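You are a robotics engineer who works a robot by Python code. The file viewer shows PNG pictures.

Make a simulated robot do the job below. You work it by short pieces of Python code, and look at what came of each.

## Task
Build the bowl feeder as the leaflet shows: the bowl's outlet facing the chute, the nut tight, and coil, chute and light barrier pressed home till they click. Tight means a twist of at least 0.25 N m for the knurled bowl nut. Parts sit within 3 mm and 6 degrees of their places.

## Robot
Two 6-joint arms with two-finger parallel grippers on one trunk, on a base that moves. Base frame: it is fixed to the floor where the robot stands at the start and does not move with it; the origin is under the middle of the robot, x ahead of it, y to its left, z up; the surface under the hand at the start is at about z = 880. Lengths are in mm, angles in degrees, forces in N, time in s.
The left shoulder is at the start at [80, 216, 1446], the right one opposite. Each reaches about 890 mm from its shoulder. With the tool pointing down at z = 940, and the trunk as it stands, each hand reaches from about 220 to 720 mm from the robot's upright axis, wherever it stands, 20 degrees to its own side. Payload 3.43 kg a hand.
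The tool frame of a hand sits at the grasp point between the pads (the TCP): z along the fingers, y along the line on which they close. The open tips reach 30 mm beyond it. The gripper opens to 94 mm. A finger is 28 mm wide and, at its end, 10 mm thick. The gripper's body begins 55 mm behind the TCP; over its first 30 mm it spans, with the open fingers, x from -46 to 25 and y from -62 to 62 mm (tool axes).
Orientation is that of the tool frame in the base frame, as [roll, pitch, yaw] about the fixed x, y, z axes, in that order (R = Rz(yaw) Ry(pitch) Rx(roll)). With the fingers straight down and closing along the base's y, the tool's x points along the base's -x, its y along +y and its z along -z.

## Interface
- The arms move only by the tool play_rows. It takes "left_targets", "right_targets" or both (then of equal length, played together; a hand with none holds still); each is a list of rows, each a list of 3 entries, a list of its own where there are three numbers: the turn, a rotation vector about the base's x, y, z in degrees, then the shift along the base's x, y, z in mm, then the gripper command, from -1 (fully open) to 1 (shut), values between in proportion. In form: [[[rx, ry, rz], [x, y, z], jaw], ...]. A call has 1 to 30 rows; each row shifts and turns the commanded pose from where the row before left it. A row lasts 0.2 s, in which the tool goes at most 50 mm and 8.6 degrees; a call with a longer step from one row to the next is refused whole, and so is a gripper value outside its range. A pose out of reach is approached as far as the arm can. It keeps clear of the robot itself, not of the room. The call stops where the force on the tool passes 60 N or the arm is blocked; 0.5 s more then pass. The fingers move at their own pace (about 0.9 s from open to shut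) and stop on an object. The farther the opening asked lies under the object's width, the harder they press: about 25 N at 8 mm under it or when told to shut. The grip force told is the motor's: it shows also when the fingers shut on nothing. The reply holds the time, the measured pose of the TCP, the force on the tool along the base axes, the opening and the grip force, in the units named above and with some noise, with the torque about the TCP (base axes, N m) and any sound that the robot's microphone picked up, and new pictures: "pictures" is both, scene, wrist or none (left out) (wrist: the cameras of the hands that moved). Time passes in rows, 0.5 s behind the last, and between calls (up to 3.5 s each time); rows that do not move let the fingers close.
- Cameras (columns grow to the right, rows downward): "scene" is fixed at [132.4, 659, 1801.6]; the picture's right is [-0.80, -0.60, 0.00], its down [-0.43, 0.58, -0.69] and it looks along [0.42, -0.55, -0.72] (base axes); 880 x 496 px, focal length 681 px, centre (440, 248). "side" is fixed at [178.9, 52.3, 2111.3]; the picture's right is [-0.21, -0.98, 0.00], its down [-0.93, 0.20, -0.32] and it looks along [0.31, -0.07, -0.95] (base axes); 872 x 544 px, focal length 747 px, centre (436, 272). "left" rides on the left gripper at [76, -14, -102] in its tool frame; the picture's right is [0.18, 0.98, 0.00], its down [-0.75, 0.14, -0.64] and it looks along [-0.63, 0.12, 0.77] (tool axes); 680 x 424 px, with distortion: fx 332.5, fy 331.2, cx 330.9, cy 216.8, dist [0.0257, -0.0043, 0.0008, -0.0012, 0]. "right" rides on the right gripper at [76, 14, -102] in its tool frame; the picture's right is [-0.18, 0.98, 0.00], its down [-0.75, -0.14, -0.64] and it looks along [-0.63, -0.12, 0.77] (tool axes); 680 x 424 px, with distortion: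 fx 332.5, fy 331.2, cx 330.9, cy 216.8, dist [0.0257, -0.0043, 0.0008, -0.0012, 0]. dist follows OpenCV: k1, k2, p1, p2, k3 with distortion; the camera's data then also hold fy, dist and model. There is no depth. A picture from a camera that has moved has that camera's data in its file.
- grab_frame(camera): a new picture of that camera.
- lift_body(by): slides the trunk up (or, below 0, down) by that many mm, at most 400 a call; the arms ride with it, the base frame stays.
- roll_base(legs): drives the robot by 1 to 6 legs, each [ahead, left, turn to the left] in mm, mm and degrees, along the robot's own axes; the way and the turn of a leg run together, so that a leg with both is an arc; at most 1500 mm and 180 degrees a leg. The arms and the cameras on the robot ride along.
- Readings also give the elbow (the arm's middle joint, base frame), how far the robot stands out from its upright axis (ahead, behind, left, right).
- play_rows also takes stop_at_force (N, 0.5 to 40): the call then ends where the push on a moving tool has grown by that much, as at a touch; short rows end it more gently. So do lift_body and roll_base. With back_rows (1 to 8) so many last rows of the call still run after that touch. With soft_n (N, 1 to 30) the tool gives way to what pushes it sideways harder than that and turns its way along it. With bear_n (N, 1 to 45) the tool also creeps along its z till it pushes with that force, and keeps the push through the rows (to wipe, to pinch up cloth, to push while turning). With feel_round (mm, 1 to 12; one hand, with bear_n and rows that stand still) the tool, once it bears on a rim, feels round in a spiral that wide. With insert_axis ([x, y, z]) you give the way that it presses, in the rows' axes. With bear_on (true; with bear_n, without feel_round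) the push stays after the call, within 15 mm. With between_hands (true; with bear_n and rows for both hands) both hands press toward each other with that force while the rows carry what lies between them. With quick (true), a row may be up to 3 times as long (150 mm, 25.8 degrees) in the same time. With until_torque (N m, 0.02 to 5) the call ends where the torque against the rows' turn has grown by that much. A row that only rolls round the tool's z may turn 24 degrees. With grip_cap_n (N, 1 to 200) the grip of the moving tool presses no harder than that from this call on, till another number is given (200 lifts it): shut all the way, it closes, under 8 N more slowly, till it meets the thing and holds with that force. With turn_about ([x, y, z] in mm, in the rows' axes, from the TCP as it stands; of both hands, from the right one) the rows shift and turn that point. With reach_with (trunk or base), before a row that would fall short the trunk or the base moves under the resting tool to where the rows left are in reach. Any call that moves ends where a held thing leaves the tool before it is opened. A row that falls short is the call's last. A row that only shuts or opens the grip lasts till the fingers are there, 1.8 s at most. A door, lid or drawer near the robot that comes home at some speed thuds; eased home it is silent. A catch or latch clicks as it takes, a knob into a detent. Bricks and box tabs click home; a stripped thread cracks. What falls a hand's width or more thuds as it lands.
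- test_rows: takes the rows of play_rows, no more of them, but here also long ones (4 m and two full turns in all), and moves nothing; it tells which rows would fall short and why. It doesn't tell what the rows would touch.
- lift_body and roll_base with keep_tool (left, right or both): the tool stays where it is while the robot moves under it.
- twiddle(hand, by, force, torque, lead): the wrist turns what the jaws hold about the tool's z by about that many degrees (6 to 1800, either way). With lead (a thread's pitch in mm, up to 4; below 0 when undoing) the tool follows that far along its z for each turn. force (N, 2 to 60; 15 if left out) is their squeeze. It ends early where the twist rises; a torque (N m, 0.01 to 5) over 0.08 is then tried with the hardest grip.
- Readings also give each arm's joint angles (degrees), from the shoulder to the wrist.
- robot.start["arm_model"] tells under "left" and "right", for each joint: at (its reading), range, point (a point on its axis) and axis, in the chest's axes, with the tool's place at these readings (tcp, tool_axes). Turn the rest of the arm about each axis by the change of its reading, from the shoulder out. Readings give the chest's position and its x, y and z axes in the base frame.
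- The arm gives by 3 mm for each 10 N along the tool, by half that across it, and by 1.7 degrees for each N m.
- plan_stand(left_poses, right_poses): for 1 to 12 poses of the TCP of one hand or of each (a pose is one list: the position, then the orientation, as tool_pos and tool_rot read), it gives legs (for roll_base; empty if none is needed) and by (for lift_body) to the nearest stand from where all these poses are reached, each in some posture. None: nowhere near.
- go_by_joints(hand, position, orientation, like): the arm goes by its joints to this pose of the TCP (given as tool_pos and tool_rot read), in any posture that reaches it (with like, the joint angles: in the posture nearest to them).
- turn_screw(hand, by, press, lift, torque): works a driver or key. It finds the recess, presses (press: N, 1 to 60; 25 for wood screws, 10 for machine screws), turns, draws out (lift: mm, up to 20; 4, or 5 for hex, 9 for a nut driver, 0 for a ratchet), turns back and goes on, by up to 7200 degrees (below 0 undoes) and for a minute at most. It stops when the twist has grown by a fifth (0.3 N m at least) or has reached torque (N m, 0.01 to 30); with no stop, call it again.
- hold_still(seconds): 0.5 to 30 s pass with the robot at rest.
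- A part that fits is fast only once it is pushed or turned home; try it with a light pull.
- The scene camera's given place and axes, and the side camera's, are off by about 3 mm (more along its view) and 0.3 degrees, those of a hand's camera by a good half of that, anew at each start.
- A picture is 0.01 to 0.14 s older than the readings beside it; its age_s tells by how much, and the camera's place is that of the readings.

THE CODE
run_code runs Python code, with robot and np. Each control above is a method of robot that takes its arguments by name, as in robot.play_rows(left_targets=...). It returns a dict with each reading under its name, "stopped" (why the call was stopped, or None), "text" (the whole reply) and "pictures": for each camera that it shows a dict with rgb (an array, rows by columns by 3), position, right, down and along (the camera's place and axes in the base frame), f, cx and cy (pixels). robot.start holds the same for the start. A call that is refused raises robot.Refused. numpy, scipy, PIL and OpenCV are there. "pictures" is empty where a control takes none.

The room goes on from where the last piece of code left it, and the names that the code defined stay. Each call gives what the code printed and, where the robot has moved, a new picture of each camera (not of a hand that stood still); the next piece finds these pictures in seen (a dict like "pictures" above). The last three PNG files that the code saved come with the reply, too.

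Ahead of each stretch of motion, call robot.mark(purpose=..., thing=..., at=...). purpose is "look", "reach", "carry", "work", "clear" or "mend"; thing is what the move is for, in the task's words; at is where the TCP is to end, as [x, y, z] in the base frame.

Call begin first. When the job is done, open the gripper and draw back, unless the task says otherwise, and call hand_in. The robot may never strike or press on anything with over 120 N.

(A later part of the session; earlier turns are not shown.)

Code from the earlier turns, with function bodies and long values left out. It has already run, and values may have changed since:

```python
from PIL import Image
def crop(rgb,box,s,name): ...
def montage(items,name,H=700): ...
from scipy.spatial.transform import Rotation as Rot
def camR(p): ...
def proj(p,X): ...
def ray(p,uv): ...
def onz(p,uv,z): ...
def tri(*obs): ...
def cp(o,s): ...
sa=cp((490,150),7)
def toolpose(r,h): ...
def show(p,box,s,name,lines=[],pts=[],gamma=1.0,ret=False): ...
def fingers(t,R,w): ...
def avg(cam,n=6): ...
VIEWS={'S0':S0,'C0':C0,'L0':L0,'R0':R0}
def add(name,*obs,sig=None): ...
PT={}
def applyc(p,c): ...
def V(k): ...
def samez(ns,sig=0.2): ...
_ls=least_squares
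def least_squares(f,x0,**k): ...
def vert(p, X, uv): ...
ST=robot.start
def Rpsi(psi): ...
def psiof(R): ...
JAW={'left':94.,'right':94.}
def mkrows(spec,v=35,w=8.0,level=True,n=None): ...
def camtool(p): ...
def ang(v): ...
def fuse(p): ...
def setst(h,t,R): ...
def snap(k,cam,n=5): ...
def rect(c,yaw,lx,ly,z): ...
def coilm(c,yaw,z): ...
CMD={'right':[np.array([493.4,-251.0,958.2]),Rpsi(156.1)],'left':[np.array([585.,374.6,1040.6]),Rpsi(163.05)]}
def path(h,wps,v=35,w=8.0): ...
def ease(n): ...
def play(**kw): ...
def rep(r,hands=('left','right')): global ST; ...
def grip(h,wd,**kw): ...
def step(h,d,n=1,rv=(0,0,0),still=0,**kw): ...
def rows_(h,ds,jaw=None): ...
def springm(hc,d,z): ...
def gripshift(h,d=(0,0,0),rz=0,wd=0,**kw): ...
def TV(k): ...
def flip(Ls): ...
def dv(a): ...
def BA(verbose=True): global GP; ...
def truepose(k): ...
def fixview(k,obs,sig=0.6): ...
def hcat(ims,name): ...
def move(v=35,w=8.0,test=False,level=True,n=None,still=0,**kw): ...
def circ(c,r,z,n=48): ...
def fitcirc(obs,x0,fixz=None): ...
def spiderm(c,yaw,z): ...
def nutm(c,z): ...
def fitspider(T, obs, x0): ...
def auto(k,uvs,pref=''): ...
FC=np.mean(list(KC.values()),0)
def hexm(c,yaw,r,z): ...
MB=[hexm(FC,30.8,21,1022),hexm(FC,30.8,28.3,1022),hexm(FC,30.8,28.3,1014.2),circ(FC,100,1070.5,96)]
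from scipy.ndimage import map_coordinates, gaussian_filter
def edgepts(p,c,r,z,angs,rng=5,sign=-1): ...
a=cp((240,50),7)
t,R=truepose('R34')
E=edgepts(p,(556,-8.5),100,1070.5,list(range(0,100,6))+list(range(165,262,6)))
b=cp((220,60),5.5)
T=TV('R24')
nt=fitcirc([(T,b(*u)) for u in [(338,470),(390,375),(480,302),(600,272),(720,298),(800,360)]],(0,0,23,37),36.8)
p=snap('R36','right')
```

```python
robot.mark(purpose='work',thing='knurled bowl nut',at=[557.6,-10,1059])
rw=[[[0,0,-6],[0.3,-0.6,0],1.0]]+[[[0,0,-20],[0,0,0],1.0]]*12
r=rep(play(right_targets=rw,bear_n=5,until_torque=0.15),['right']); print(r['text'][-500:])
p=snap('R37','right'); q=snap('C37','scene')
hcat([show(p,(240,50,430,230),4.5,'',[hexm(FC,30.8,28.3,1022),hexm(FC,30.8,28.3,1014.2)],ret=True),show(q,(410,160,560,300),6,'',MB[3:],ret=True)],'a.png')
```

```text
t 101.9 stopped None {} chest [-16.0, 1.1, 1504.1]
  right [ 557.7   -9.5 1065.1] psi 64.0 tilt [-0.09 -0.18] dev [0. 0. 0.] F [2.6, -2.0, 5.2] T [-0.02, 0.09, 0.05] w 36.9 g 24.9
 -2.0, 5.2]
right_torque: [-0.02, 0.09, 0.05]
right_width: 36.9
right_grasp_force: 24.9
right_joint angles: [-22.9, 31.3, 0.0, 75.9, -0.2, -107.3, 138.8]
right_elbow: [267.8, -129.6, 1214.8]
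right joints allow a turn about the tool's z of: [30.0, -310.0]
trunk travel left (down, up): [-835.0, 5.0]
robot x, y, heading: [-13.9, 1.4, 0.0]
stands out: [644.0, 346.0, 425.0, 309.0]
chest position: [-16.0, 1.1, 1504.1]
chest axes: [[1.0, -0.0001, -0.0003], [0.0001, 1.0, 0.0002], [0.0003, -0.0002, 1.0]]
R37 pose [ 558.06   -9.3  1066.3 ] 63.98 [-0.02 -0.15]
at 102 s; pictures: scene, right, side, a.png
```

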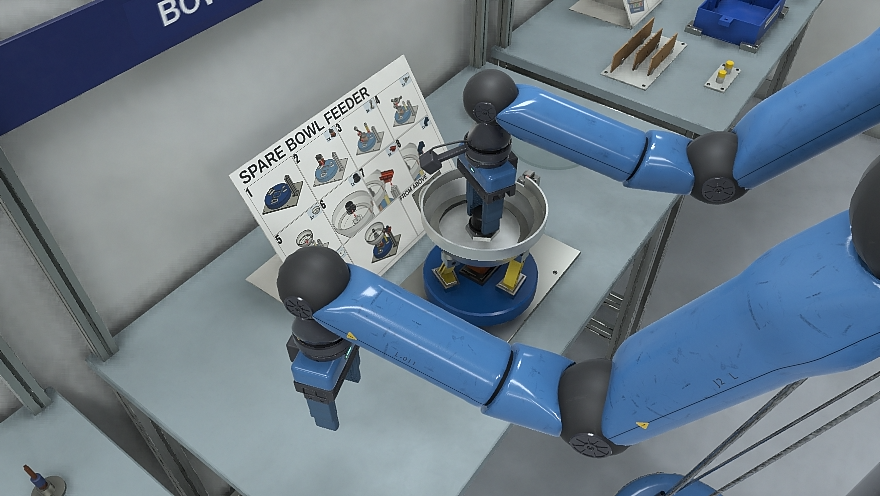

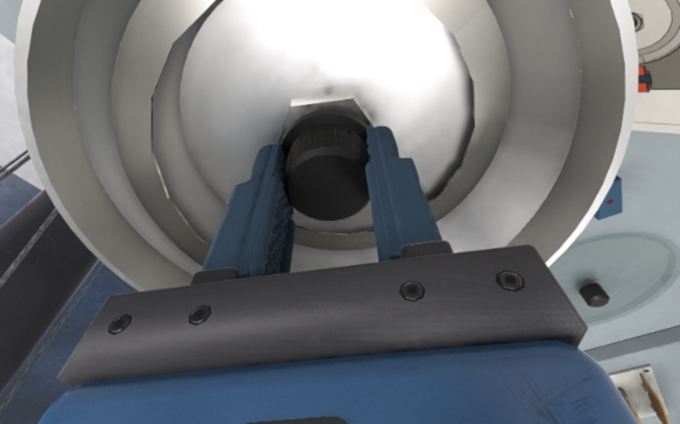

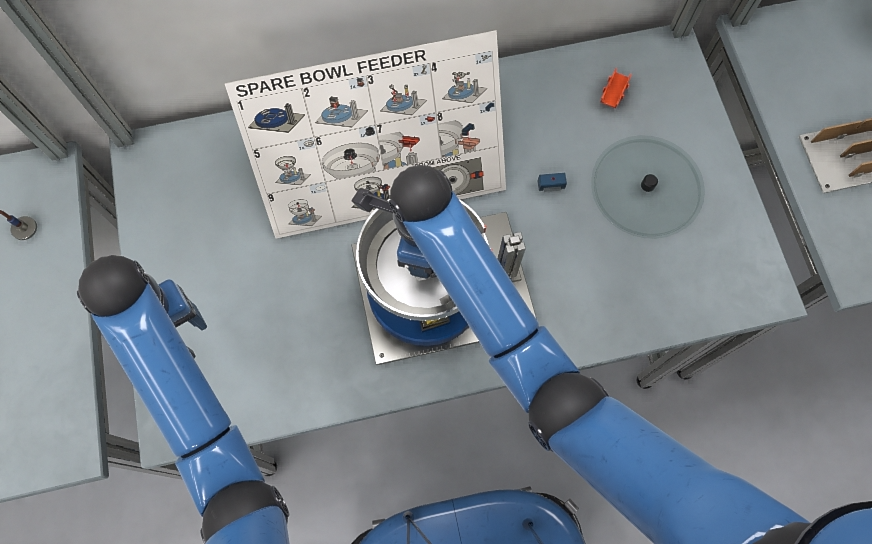

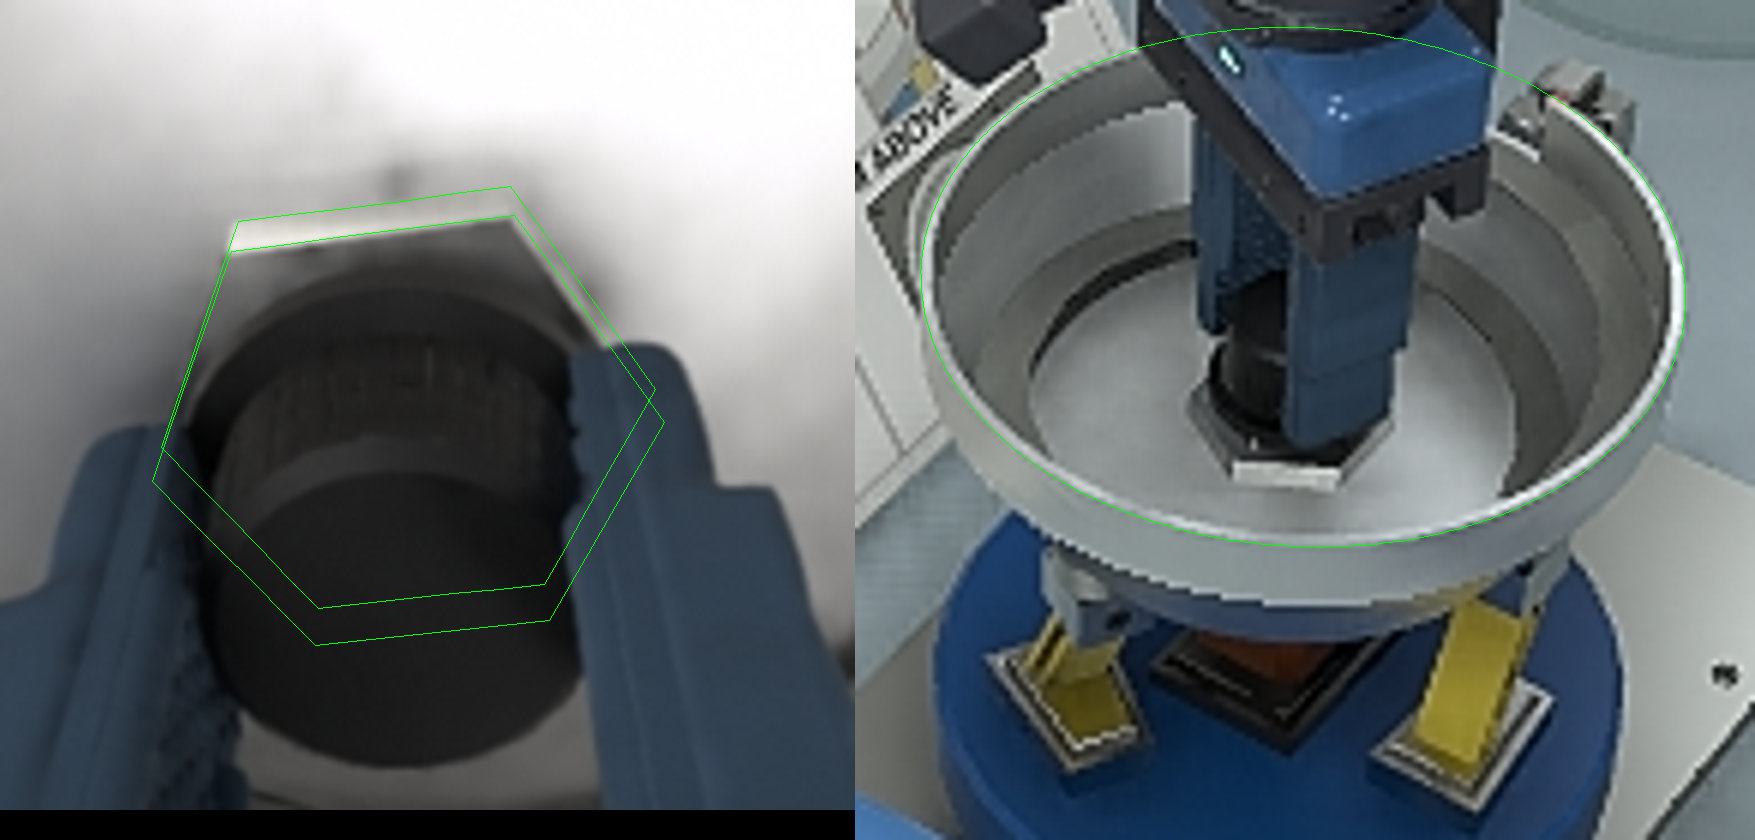

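```python
def rimfit(k,zg,r=100,verbose=True):
    T=TV(k); x=np.array([0,0,zg],float)
    for it,rng in enumerate((4,2,1.5)):
        E=[]
        for t_ in list(range(72,128,3))+list(range(232,290,3)):
            g=gaussian_filter(T['rgb'].astype(float),(0.6,0.6,0)) if t_==72 else g
            rs=np.arange(r-rng,r+rng,0.05); uv=proj(T,[np.array([x[0],x[1],x[2]])+q*dv(t_) for q in rs])
            if uv.min()<2 or uv[:,0].max()>678: continue
            v=np.array([map_coordinates(g[:,:,c],[uv[:,1]-.5,uv[:,0]-.5],order=1) for c in range(3)]); d=gaussian_filter(np.linalg.norm(np.gradient(v,axis=1),axis=0),3); i=d.argmax()
            E.append(uv[i])
        s=_ls(lambda y:[np.linalg.norm(onz(T,u,y[2])[:2]-y[:2])-r for u in E],x,loss='cauchy',f_scale=0.2); x=s.x
    print(k,x,np.median(abs(s.fun)),len(E)); return x
for k,z in (('R34',15),('R35',5),('R36',-3.5),('R37',-5)): rimfit(k,z)
```

```text
R34 [-2.24 -0.6  16.55] 0.06344938092925645 39
R35 [-2.14  1.28  5.82] 0.06239597799250873 39
R36 [-2.75  0.84 -2.42] 0.11515884421781664 39
R37 [-2.16 -2.39 -3.48] 0.07975340061261704 39
at 102 s; pictures: none, as the robot has not moved
```

```python
r=rep(robot.twiddle(hand='right',by=1800,force=15,torque=0.4,lead=1.5),['right']); print(r['text'][-600:])
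p=snap('R38','right'); q=snap('C38','scene'); rimfit('R38',-3.5-(1066-ST['right_tool_pos'][2]))
hcat([show(p,(240,50,430,230),4.5,'',ret=True,gamma=0.7),show(q,(410,160,560,300),6,'',MB[3:],ret=True)],'a.png')
```

```text
t 163.4 stopped the twist at the wrist rose to the torque asked for {'left_mean force': [0.21, -0.23, 0.23], 'right_mean force': [0.16, -0.28, 0.12], 'fingers rolled': 1208.0, 'strokes': 10} chest [-16.1, 1.4, 1504.1]
  right [ 557.1  -11.4 1061. ] psi 233.1 tilt [-0.7 -0.6] dev [-0.6 -1.9 -4.1] F [-0.1, 0.4, 0.2] T [0.0, 0.01, -0.01] w 56.1 g 0.1
79.8, -0.9, -126.9]
right_contact_force: [-0.1, 0.4, 0.2]
right_mean force: [0.16, -0.28, 0.12]
right_torque: [0.0, 0.01, -0.01]
right_width: 56.1
right_grasp_force: 0.1
right_joint angles: [-22.7, 31.4, 0.0, 74.7, -0.4, -106.9, -30.4]
right_elbow: [267.8, -129.6, 1214.8]
trunk travel left (down, up): [-835.0, 5.0]
robot x, y, heading: [-14.0, 1.4, 0.0]
stands out: [627.0, 346.0, 425.0, 309.0]
chest position: [-16.1, 1.4, 1504.1]
chest axes: [[1.0, 0.0, -0.0002], [0.0, 1.0, 0.0], [0.0002, 0.0, 1.0]]
fingers rolled: 1208.0
strokes: 10
stopped: the twist at the wrist rose to the torque asked for
R38 pose [ 556.99  -10.99 1060.95] 233.04 [-0.76 -0.64]
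R38 [-5.36 -0.4  -8.44] 0.11970383318433164 39
at 163 s; pictures: scene, right, side, a.png
```

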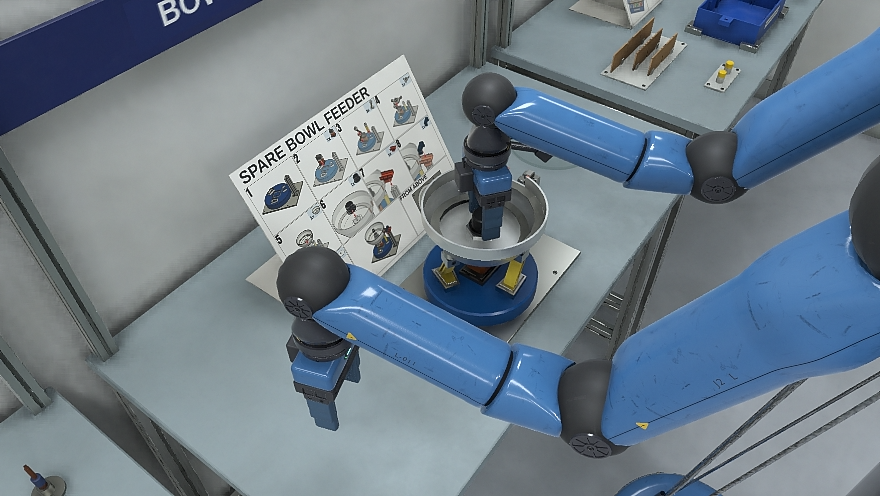

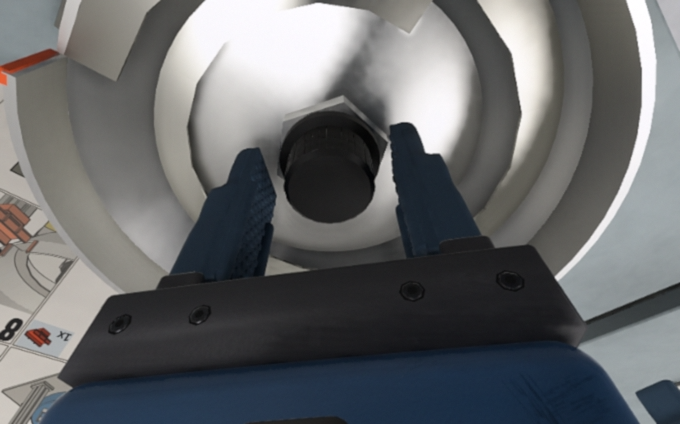

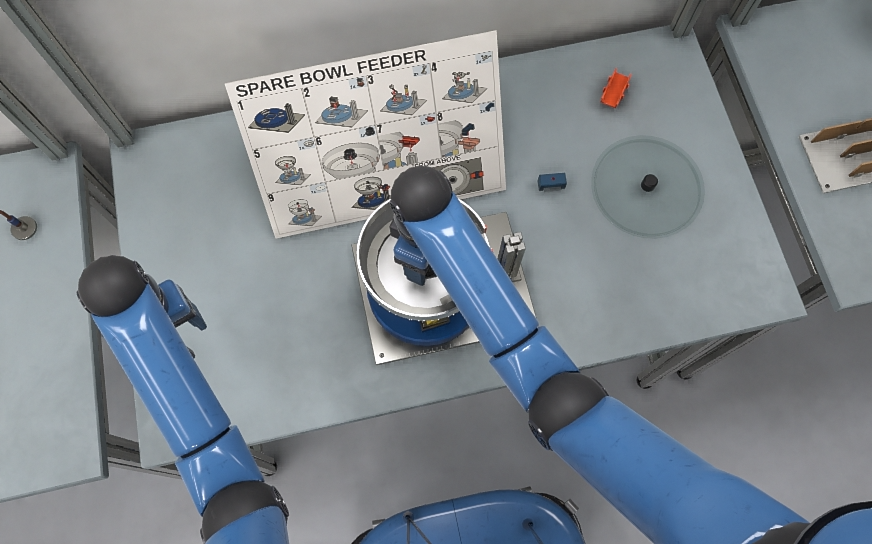

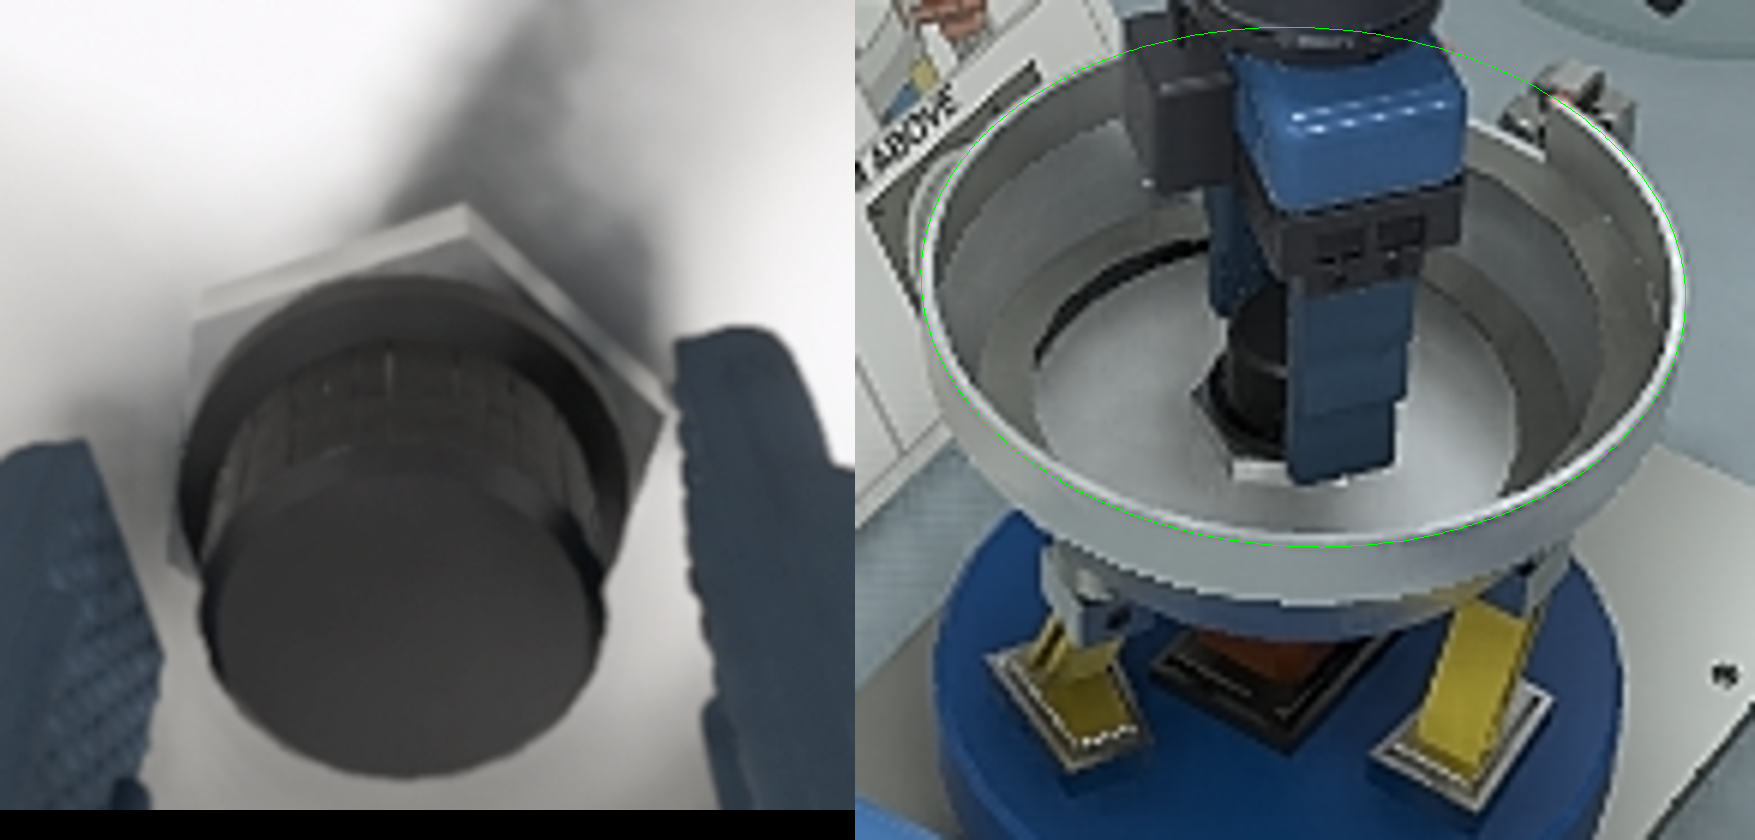

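```python
a=cp((240,50),4.5); p=V('R38')
for z in (1022,1023.5):
    q=np.array([onz(p,a(*u),z) for u in [(193,327),(468,233),(672,412),(165,562)]]); c_=(q[2]+q[3])/2; print(z,c_,np.linalg.norm(q-c_,axis=1),[round(ang(x-c_)%60,1) for x in q])
    print('  flange',fitcirc([(p,a(*u)) for u in [(183,450),(225,360),(300,298),(405,272),(510,298),(590,375),(622,450)]],(557,-10,23,z),z))
for z in (1049,1050,1051,1052): print('top',fitcirc([(p,a(*u)) for u in [(215,625),(270,515),(400,470),(535,515),(590,625),(540,735),(405,778),(270,735)]],(557,-10,17,z),z))
# chute
S,C=V('S0'),V('C0'); s_=cp((590,60),13); c_=cp((455-715/(780/45),82),780/45)
for n_,u,v in [('farL',(338,100),(900,180)),('farR',(535,175),(1115,152)),('nearL',(160,495),(1050,455)),('nearR',(355,572),(1272,440)),('floorNL',(150,540),(1040,570)),('floorNR',(335,612),(1262,535)),('rib1',(252,212),(908,287)),('rib2',(182,360),(975,388)),('rib3',(437,462),(1255,358)),('rib4',(508,315),(1192,240))]:
    print(n_,tri((S,s_(*u)),(C,c_(*v))))
hcat([show(V('R16'),(550,260,645,345),9,'',ret=True),show(V('R5'),(15,345,85,410),11,'',ret=True)],'a.png')
im=Image.fromarray(VIEWS['R38']['rgb']).crop((0,160,110,370)).rotate(180).resize((660,1260),Image.BICUBIC); im.save('b.png')
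```

```text
1022 [ 557.81   -8.98 1022.  ] [28.25 28.31 28.68 28.68] [np.float64(32.1), np.float64(31.0), np.float64(31.0), np.float64(31.0)]
  flange (array([ 558.06,   -9.67,   23.4 , 1022.  ]), np.float64(0.2295934859383815))
1023.5 [ 557.19   -9.54 1023.5 ] [27.96 28.02 28.38 28.38] [np.float64(32.1), np.float64(31.0), np.float64(31.0), np.float64(31.0)]
  flange (array([ 557.44,  -10.22,   23.15, 1023.5 ]), np.float64(0.22717990756940404))
top (array([ 558.6 ,   -8.95,   17.56, 1049.  ]), np.float64(0.14489655764701154))
top (array([ 558.08,   -9.41,   17.41, 1050.  ]), np.float64(0.14364408765140638))
top (array([ 557.57,   -9.87,   17.26, 1051.  ]), np.float64(0.14239161765580918))
top (array([ 557.05,  -10.33,   17.11, 1052.  ]), np.float64(0.14113914766020788))
farL (array([ 901.51, -443.38,  913.2 ]), array([0.15, 0.15]))
farR (array([ 884.39, -468.28,  911.44]), array([0.16, 0.16]))
nearL (array([ 843.74, -398.68,  917.35]), array([1.97, 1.97]))
nearR (array([ 827.34, -423.9 ,  913.17]), array([0.98, 0.98]))
floorNL (array([ 848.63, -403.73,  895.06]), array([1.38, 1.38]))
floorNR (array([ 829.98, -425.93,  896.56]), array([0.4, 0.4]))
rib1 (array([ 888.11, -427.19,  910.38]), array([0.48, 0.48]))
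rib2 (array([ 864.49, -409.18,  914.14]), array([0.52, 0.52]))
rib3 (array([ 842.87, -441.58,  910.21]), array([0.19, 0.19]))
rib4 (array([ 863.99, -458.02,  910.88]), array([0.54, 0.54]))
at 163 s; pictures: a.png, b.png
```

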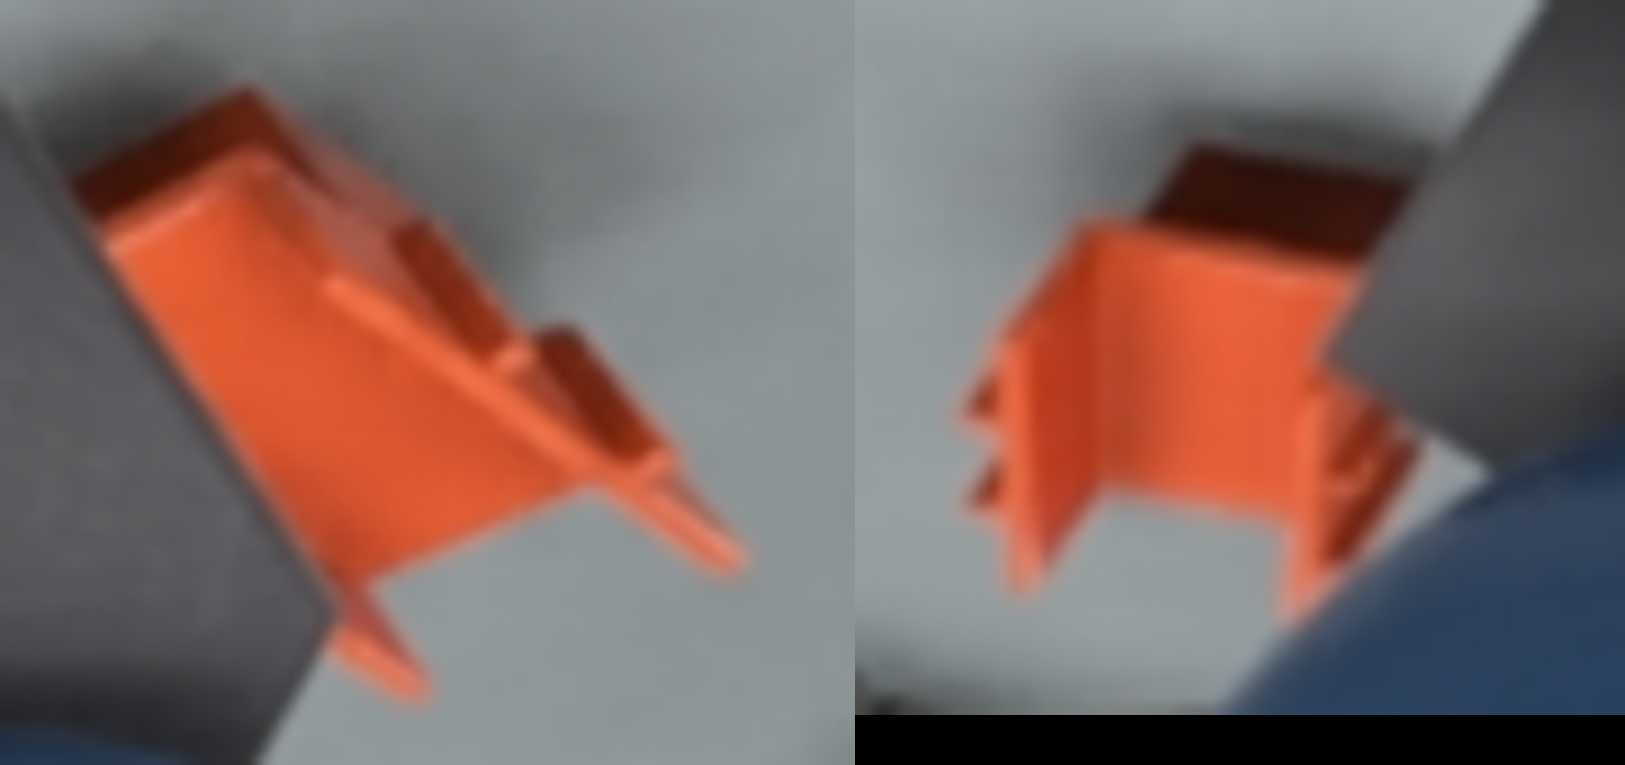

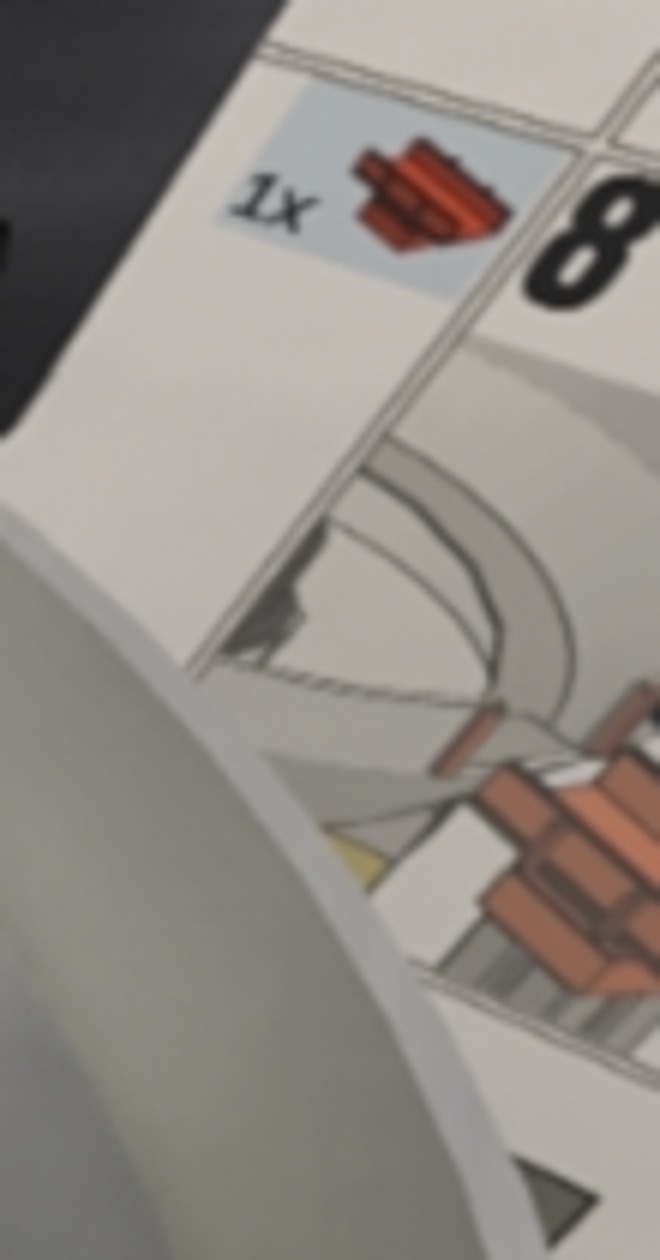

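```python
print('legs',onz(S,(643,385),0),onz(S,(683,377),0),onz(C,(610,372),0),onz(C,(628,347),0),onz(S,(270,470),0))
for z in (250,300,350,400): print(z,onz(C,(566,442),z),onz(C,(668,500),z),onz(S,(470,485),z),onz(S,(578,520),z))
a=cp((0,240),7); b=cp((540,245),8); c=cp((200,30),5); d=cp((400,0),5)
print('bar led',tri((V('R4'),a(636,354)),(V('R14'),b(228,371)),(V('R16'),c(1170,549)),(S,sa(443,200))))
print('bar c',tri((V('R14'),b(384,240)),(V('R16'),c(1337,341)),(S,sa(345,177))),tri((V('R4'),a(438,298)),(V('R12'),d(828,250))),tri((V('R4'),a(520,399)),(V('R12'),d(1101,158)),(V('R16'),c(1199,724))),tri((V('R4'),a(770,288)),(V('R14'),b(213,241)),(V('R16'),c(1135,327))))
Rq=lambda psi:Rot.from_matrix(Rpsi(psi)).as_euler('xyz',degrees=True).round(2).tolist()
print(robot.plan_stand(right_poses=[[865,-434,922]+Rq(322),[865,-434,1020]+Rq(322)])['text'])
print(robot.plan_stand(right_poses=[[707,-272,913]+Rq(175),[562,-153,1104]+Rq(271),[669,-441,915]+Rq(250),[558,-10,1125]+Rq(250)])['text'])
m=robot.start['arm_model']['right']; pt=np.array(m['point']); u=pt[3]-pt[1]; f=pt[5]-pt[3]
a1=np.degrees(np.arctan2(u[2],np.hypot(*u[:2])))-m['at'][1]; a2=np.degrees(np.arctan2(f[2],np.hypot(*f[:2])))-m['at'][1]-m['at'][3]; L1,L2=np.linalg.norm(u),np.linalg.norm(f); print(a1,a2,L1,L2)
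def zmax(d): e=np.radians(a2+114.5); return 1503.5-np.sqrt(L1**2-(d-L2*np.cos(e))**2)+L2*np.sin(e)-205
def dmax(z): return np.sqrt((L1+L2-3)**2-(1503.5-205-z)**2)
print([(d,round(zmax(d))) for d in (480,490,500,510,520,540,580)],[(z,round(dmax(z))) for z in (912,920,930)])
```

```text
legs [ 426.88 -601.37    0.  ] [ 425.51 -719.59    0.  ] [ 435.46 -601.17    0.  ] [ 433.77 -720.96    0.  ] [411.69 466.59   0.  ]
250 [ 384.47 -176.92  250.  ] [ 122.17 -192.1   250.  ] [251.11 -47.42 250.  ] [ 120.97 -279.94  250.  ]
300 [ 376.35 -149.93  300.  ] [ 122.51 -164.61  300.  ] [249.16 -44.75 300.  ] [ 122.52 -271.03  300.  ]
350 [ 368.23 -122.93  350.  ] [ 122.86 -137.12  350.  ] [247.21 -42.09 350.  ] [ 124.07 -262.13  350.  ]
400 [360.11 -95.93 400.  ] [ 123.2  -109.64  400.  ] [245.26 -39.43 400.  ] [ 125.61 -253.22  400.  ]
bar led (array([ 707.39, -273.02,  905.08]), array([0.18, 0.18, 0.13, 0.45]))
bar c (array([ 720.59, -250.8 ,  903.01]), array([0.2, 0.3, 0.4])) (array([ 694.3 , -295.35,  902.48]), array([0.17, 0.17])) (array([ 715.16, -296.91,  904.01]), array([0.1 , 0.16, 0.14])) (array([ 700.35, -249.45,  902.14]), array([0.66, 0.68, 0.15]))
legs: [[225.0, -300.0, 0.0], [0.0, 0.0, 60.0]]
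by: 0.0
legs: None
by: None
-84.16088591752984 -96.62110810127282 364.32175339938186 319.7842084906633
[(480, 1077), (490, 1083), (500, 1089), (510, 1096), (520, 1103), (540, 1119), (580, 1158)] [(912, 561), (920, 566), (930, 573)]
at 163 s; pictures: scene, side
```

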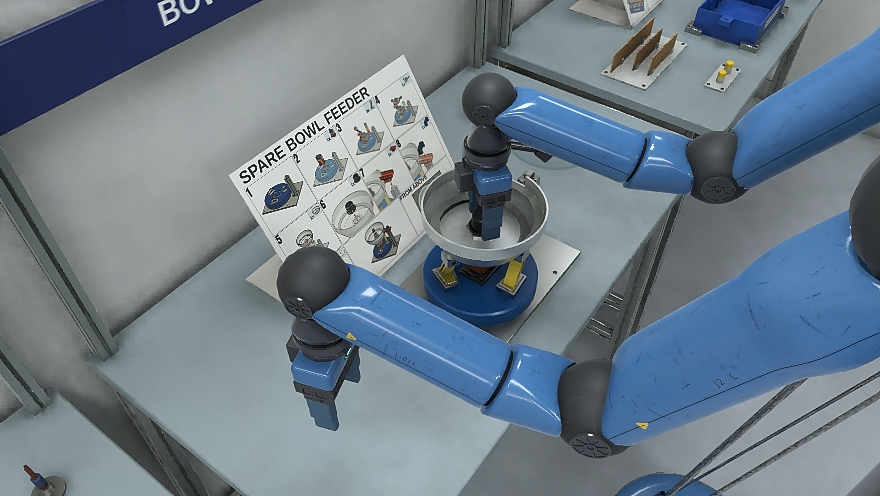

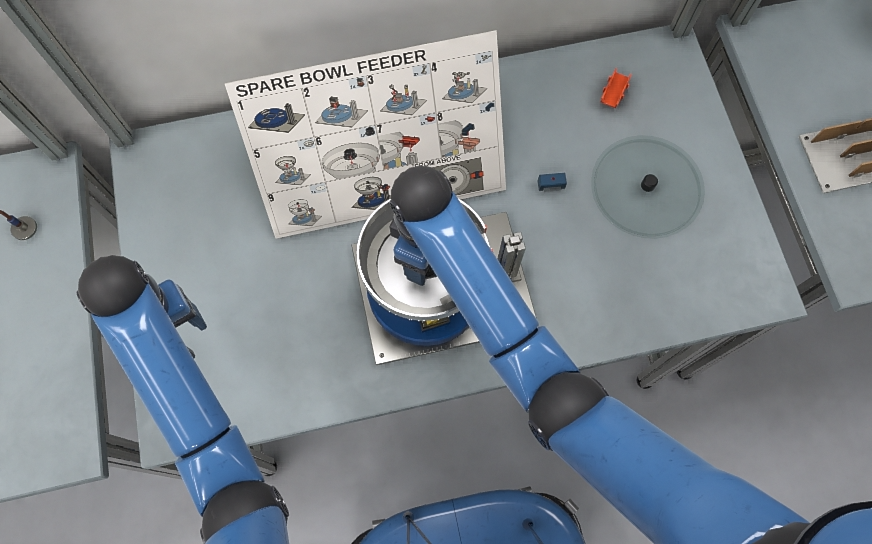

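```python
e=cp((550,260),9); f_=cp((15-855/11,345),11); r16,r5,r14=V('R16'),V('R5'),V('R14')
Q={}
for n_,o in dict(ffR=[(r16,e(365,590)),(r5,f_(1108,487)),(S,s_(495,222))],ffL=[(r5,f_(1288,522)),(S,s_(345,160))],nfR=[(r5,f_(1100,240)),(r14,b(755,838)),(S,s_(325,608))],nfL=[(r16,e(235,180)),(r14,b(915,757)),(S,s_(170,545))],
   ftL=[(r16,e(735,575)),(r5,f_(1300,620)),(S,s_(338,100))],ftR=[(r16,e(420,702)),(r5,f_(1025,595)),(S,s_(535,175)),(r14,b(1055,1012))],ntL=[(r16,e(335,285)),(S,s_(160,495))],ntR=[(r5,f_(1012,340)),(S,s_(355,572)),(r14,b(785,905))],
   r1=[(r16,e(668,460)),(S,s_(252,212))],r2=[(r16,e(527,350)),(S,s_(182,360))],r3=[(r5,f_(962,415)),(S,s_(437,462)),(r14,b(845,950))],r4=[(r5,f_(965,507)),(S,s_(508,315)),(r14,b(940,988))]).items():
    Q[n_],e_=tri(*o); print(n_,Q[n_],e_)
Q['bL']=onz(r16,e(248,85),880); Q['bL2']=onz(r14,b(903,672),880); Q['bR']=onz(r14,b(727,760),880); Q['bR2']=onz(r5,f_(1195,143),880)
ch=np.mean([Q[k] for k in('ftL','ftR','ntL','ntR')],0); ca=ang(Q['ftL']+Q['ftR']-Q['ntL']-Q['ntR']); print(ch,ca)
for k,v in Q.items(): print(k,round((v-ch)@dv(ca),1),round((v-ch)@dv(ca+90),1),round(v[2],1))
```

```text
ffR [ 884.08 -465.98  899.78] [0.95 0.61 1.09]
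ffL [ 896.74 -448.    900.71] [2.46 2.46]
nfR [ 828.91 -424.09  898.74] [0.4  0.17 0.42]
nfL [ 845.76 -405.55  896.68] [0.34 0.58 0.91]
ftL [ 901.8  -445.54  910.39] [1.09 1.23 1.56]
ftR [ 884.21 -468.88  910.68] [0.69 0.73 0.8  1.13]
ntL [ 844.58 -401.19  911.59] [0.21 0.21]
ntR [ 827.69 -425.56  909.59] [0.29 0.49 0.73]
r1 [ 886.41 -427.31  911.2 ] [0.76 0.76]
r2 [ 865.07 -410.4   911.58] [0.34 0.34]
r3 [ 841.94 -441.89  910.21] [0.57 0.74 0.66]
r4 [ 863.03 -458.75  910.03] [0.66 0.85 0.93]
[ 864.57 -435.29  910.56] -37.625353481261655
ffR 34.2 -12.4 899.8
ffL 33.2 9.6 900.7
nfR -35.1 -12.9 898.7
nfL -33.1 12.1 896.7
ftL 35.7 14.6 910.4
ftR 36.1 -14.6 910.7
ntL -36.7 14.8 911.6
ntR -35.1 -14.8 909.6
r1 12.4 19.7 911.2
r2 -14.8 20.0 911.6
r3 -13.9 -19.0 910.2
r4 13.1 -19.5 910.0
bL -18.3 15.2 880.0
bL2 -20.7 15.8 880.0
bR -19.0 -14.5 880.0
bR2 -18.5 -14.7 880.0
at 163 s; pictures: none, as the robot has not moved
```

```python
CMD['right']=[np.array([557.2,-10.8,1060.8]),VIEWS['R38']['tp'][1].copy()]; JAW['right']=56
wr=[((560,-12,1095),235,56),((578,-40,1114),245,58),((606,-130,1116),275,60),((604,-215,1085),305,62),((595,-266,1020),322.4,62)]
wl=[((420,510,1050),205),((290,600,1045),205)]
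move(left=wl,right=wr,test=True)
rows=mkrows({'left':wl,'right':wr}); print(CMD['right'][0]+np.cumsum([x[1] for x in rows['right_targets']],0))
```

```text
15 every row is in reach
[[ 557.62  -10.96 1075.03]
 [ 560.61  -12.49 1097.06]
 [ 575.78  -35.55 1113.28]
 [ 586.45  -58.88 1114.84]
 [ 596.05  -82.58 1115.52]
 [ 603.17 -106.42 1115.89]
 [ 606.   -129.73 1116.  ]
 [ 605.85 -152.39 1113.33]
 [ 605.43 -174.72 1106.05]
 [ 604.75 -196.71 1095.49]
 [ 603.81 -218.36 1082.77]
 [ 600.94 -239.6  1060.5 ]
 [ 597.57 -255.26 1037.47]
 [ 595.59 -263.53 1024.08]
 [ 595.   -266.   1020.  ]]
at 163 s; pictures: scene, side
```

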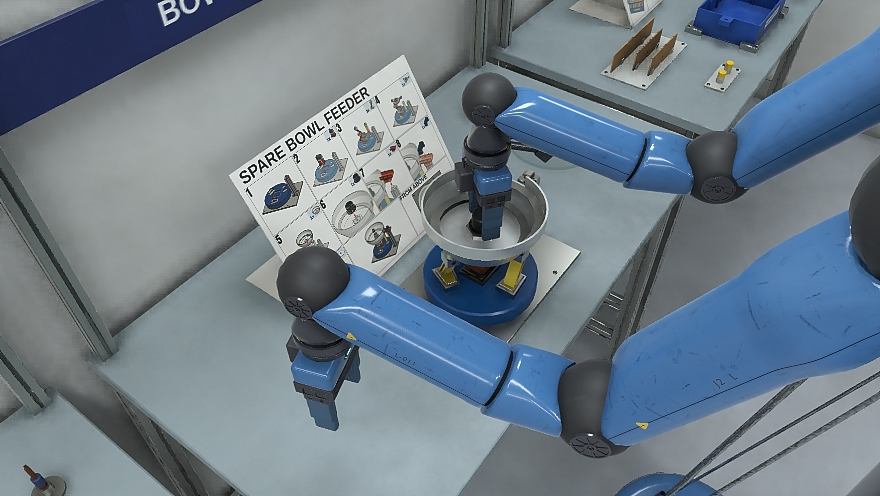

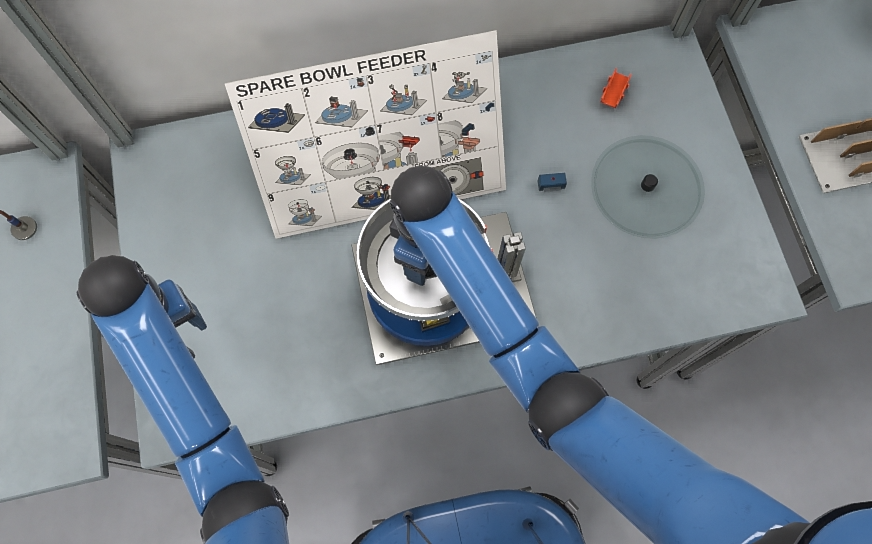

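```python
wr=[((560,-12,1095),231,56),((578,-40,1114),221,58),((606,-130,1116),190,60),((604,-215,1085),160,62),((595,-266,1020),142.4,62)]
robot.mark(purpose='clear',thing='knurled bowl nut',at=[595,-266,1020])
move(left=wl,right=wr)
snap('S39','side'); snap('C39','scene'); snap('R39','right')
robot.mark(purpose='reach',thing='chute',at=[ch[0],ch[1],927])
r=rep(robot.roll_base(legs=[[270,-170,0]])); print(r['robot x, y, heading'])
MN=MB+nutm(FC,1022)
hcat([show(V('C39'),(410,150,570,330),5.5,'',MN,ret=True),show(V('S39'),(345,185,540,350),5,'',MN,ret=True)],'a.png')
```

```text
t 167.6 stopped None {} chest [-14.9, 0.6, 1503.9]
  left [ 288.5  601.7 1045.8] psi 205.1 tilt [ 0.04 -0.31] dev [-1.5  1.7  0.8] F [0.4, 0.2, -0.3] T [0.01, 0.03, -0.02] w 61.5 g 0.1
  right [ 594.1 -268.2 1019.4] psi 142.3 tilt [-0.1 -0.3] dev [-0.9 -2.2 -0.6] F [0.0, -0.2, -0.4] T [0.04, 0.01, 0.01] w 62.4 g 0.0
R39 pose [ 594.15 -267.78 1019.6 ] 142.24 [-0.1  -0.29]
t 170.6 stopped None {} chest [263.0, -176.2, 1503.6]
  left [ 565.2  426.3 1047.4] psi 205.2 tilt [-0.1  -0.27] dev [ 275.2 -173.7    2.4] F [0.6, 0.0, 0.1] T [0.03, 0.0, -0.02] w 61.5 g 0.0
  right [ 873.2 -443.  1017.9] psi 142.3 tilt [-0.18 -0.24] dev [ 278.2 -177.    -2.1] F [-0.2, 0.6, -0.6] T [-0.03, 0.02, 0.05] w 62.4 g 0.1
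[256.1, -172.4, -0.2]
at 171 s; pictures: scene, right, left, side, a.png
```

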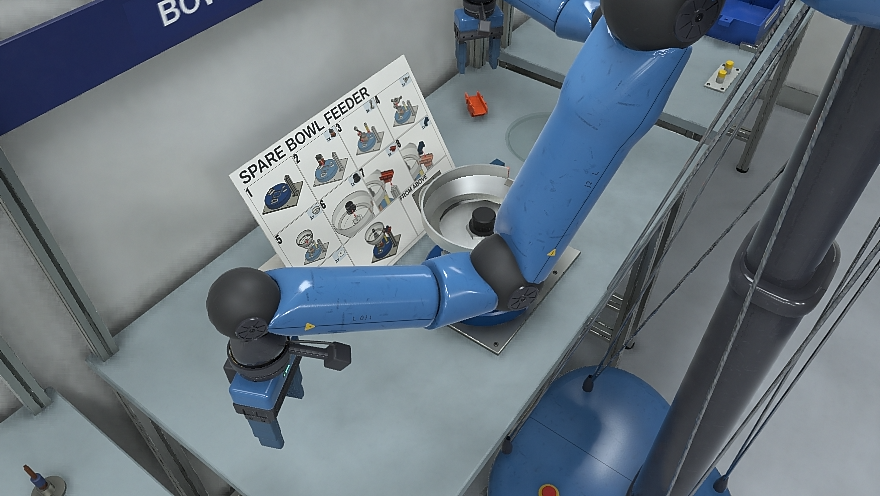

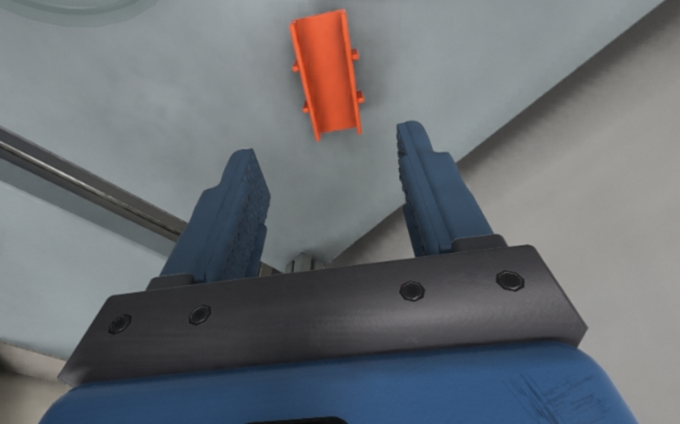

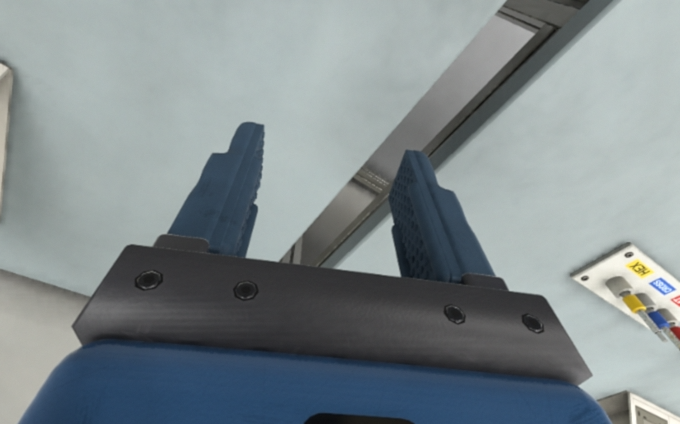

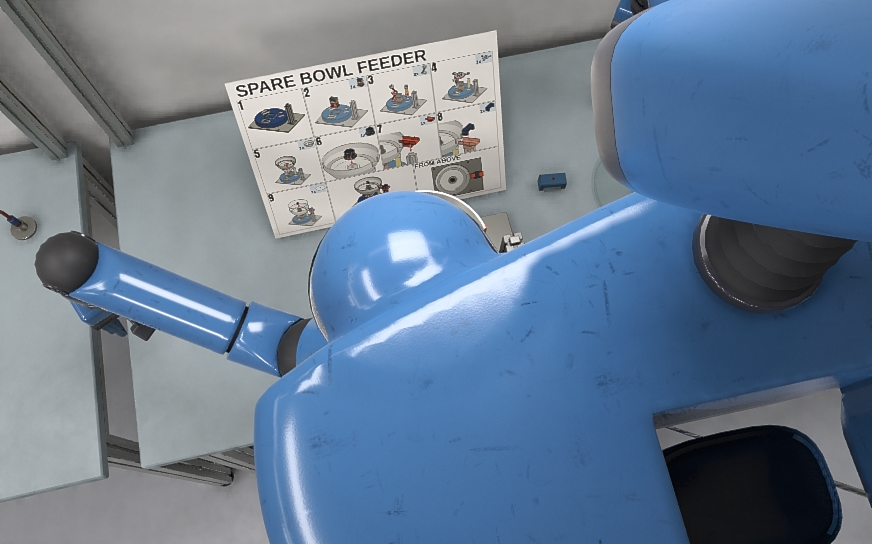

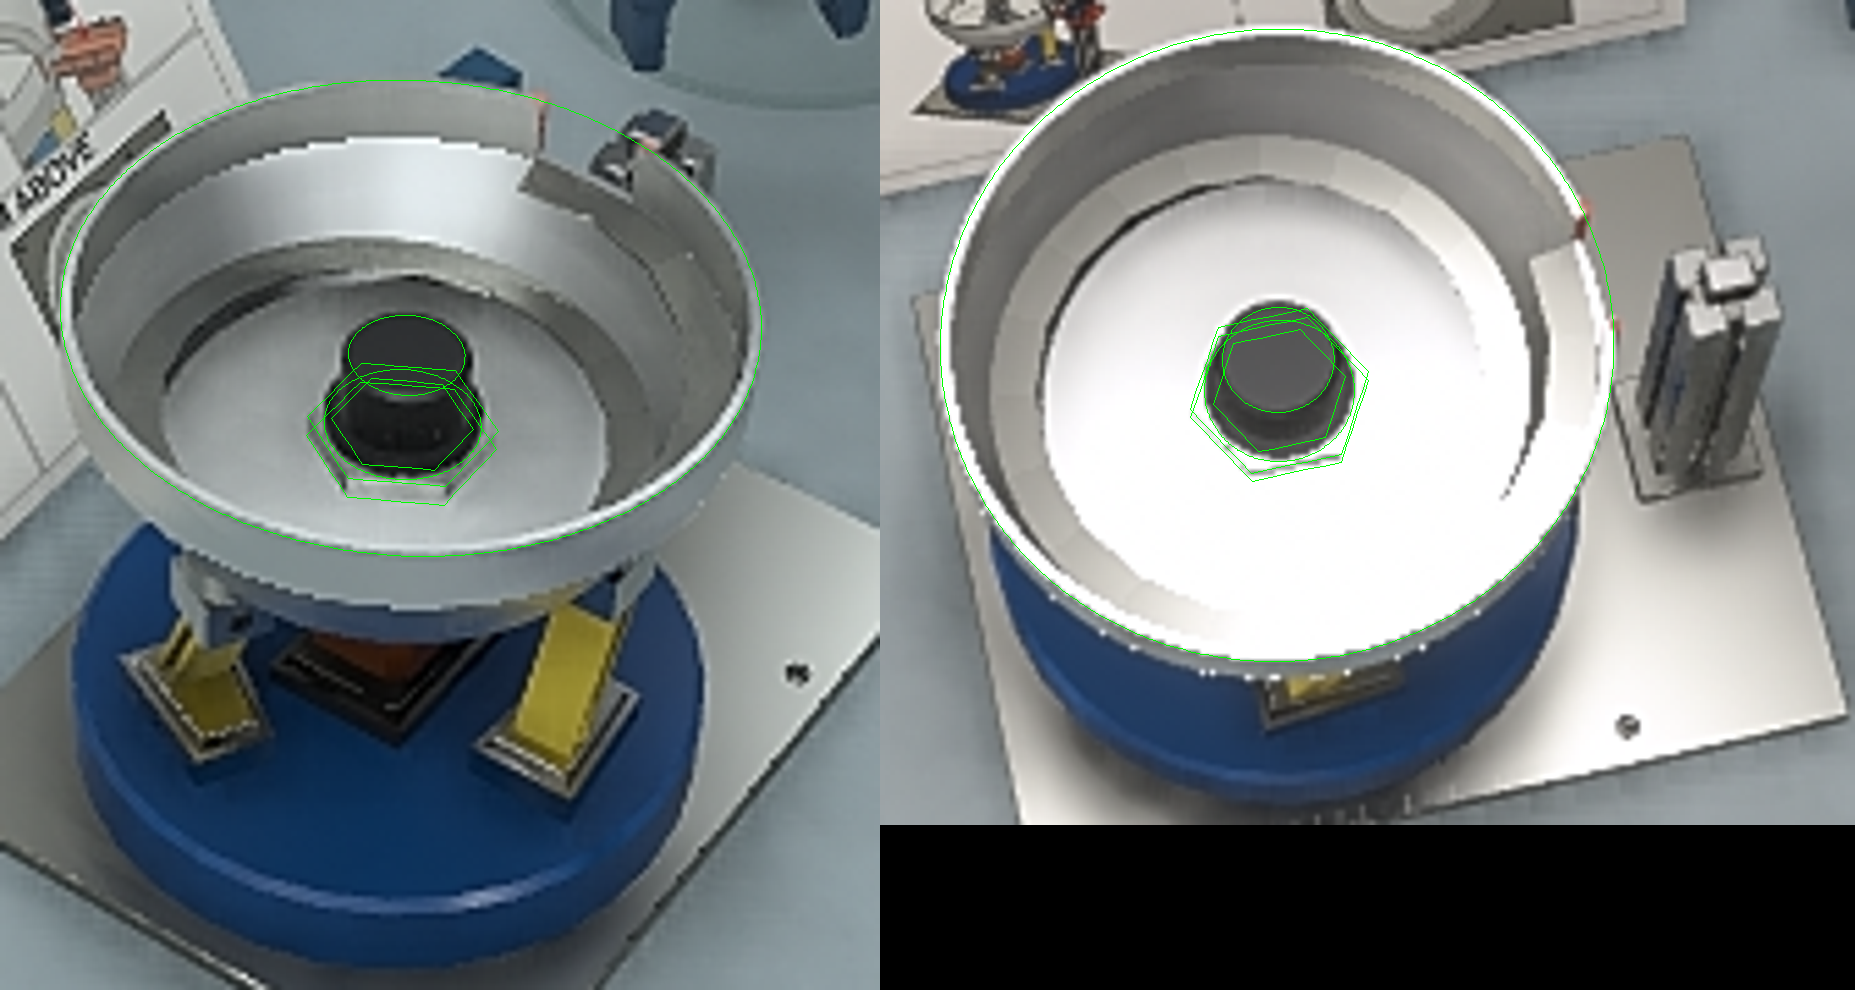

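```python
def resnap(k,cam):
    p=avg(cam); VIEWS[k]=p; p['tp']=camtool(p); p['fused']=True; setst(cam,*p['tp']); CMD[cam]=[p['tp'][0].copy(),Rpsi(psiof(p['tp'][1]))]; print(k,p['tp'][0],psiof(p['tp'][1])); return V(k)
p=resnap('R40','right'); resnap('L40','left')
def chutem(c,yaw,z):
    c=np.array([c[0],c[1],0.]); M=[rect(c,yaw,72,32,z+30.5),rect(c,yaw,72,26,z+18.5),rect(c,yaw,38,31,z)]
    for sx in(-1,1):
        for sy in(-1,1): M.append(rect(c+sx*13.2*dv(yaw)+sy*18*dv(yaw+90),yaw,3,4,z+30.5))
    return M
hcat([show(p,(275,0,385,150),8,'',chutem(ch,ca,880),ret=True),show(p,(275,0,385,150),8,'',ret=True)],'a.png')
hcat([show(V('C39'),(455,82,500,127),18,'',chutem(ch,ca,880),ret=True),show(V('R16'),(550,260,645,345),9,'',chutem(ch,ca,880),ret=True)],'b.png')
show(V('R39'),(340,0,680,330),4,'c.png',pts=[PT['post']])
```

```text
R40 [ 871.39 -440.82 1017.41] 142.20923110811506
L40 [ 563.78  426.44 1046.23] 205.1053343517757
at 171 s; pictures: a.png, b.png, c.png
```

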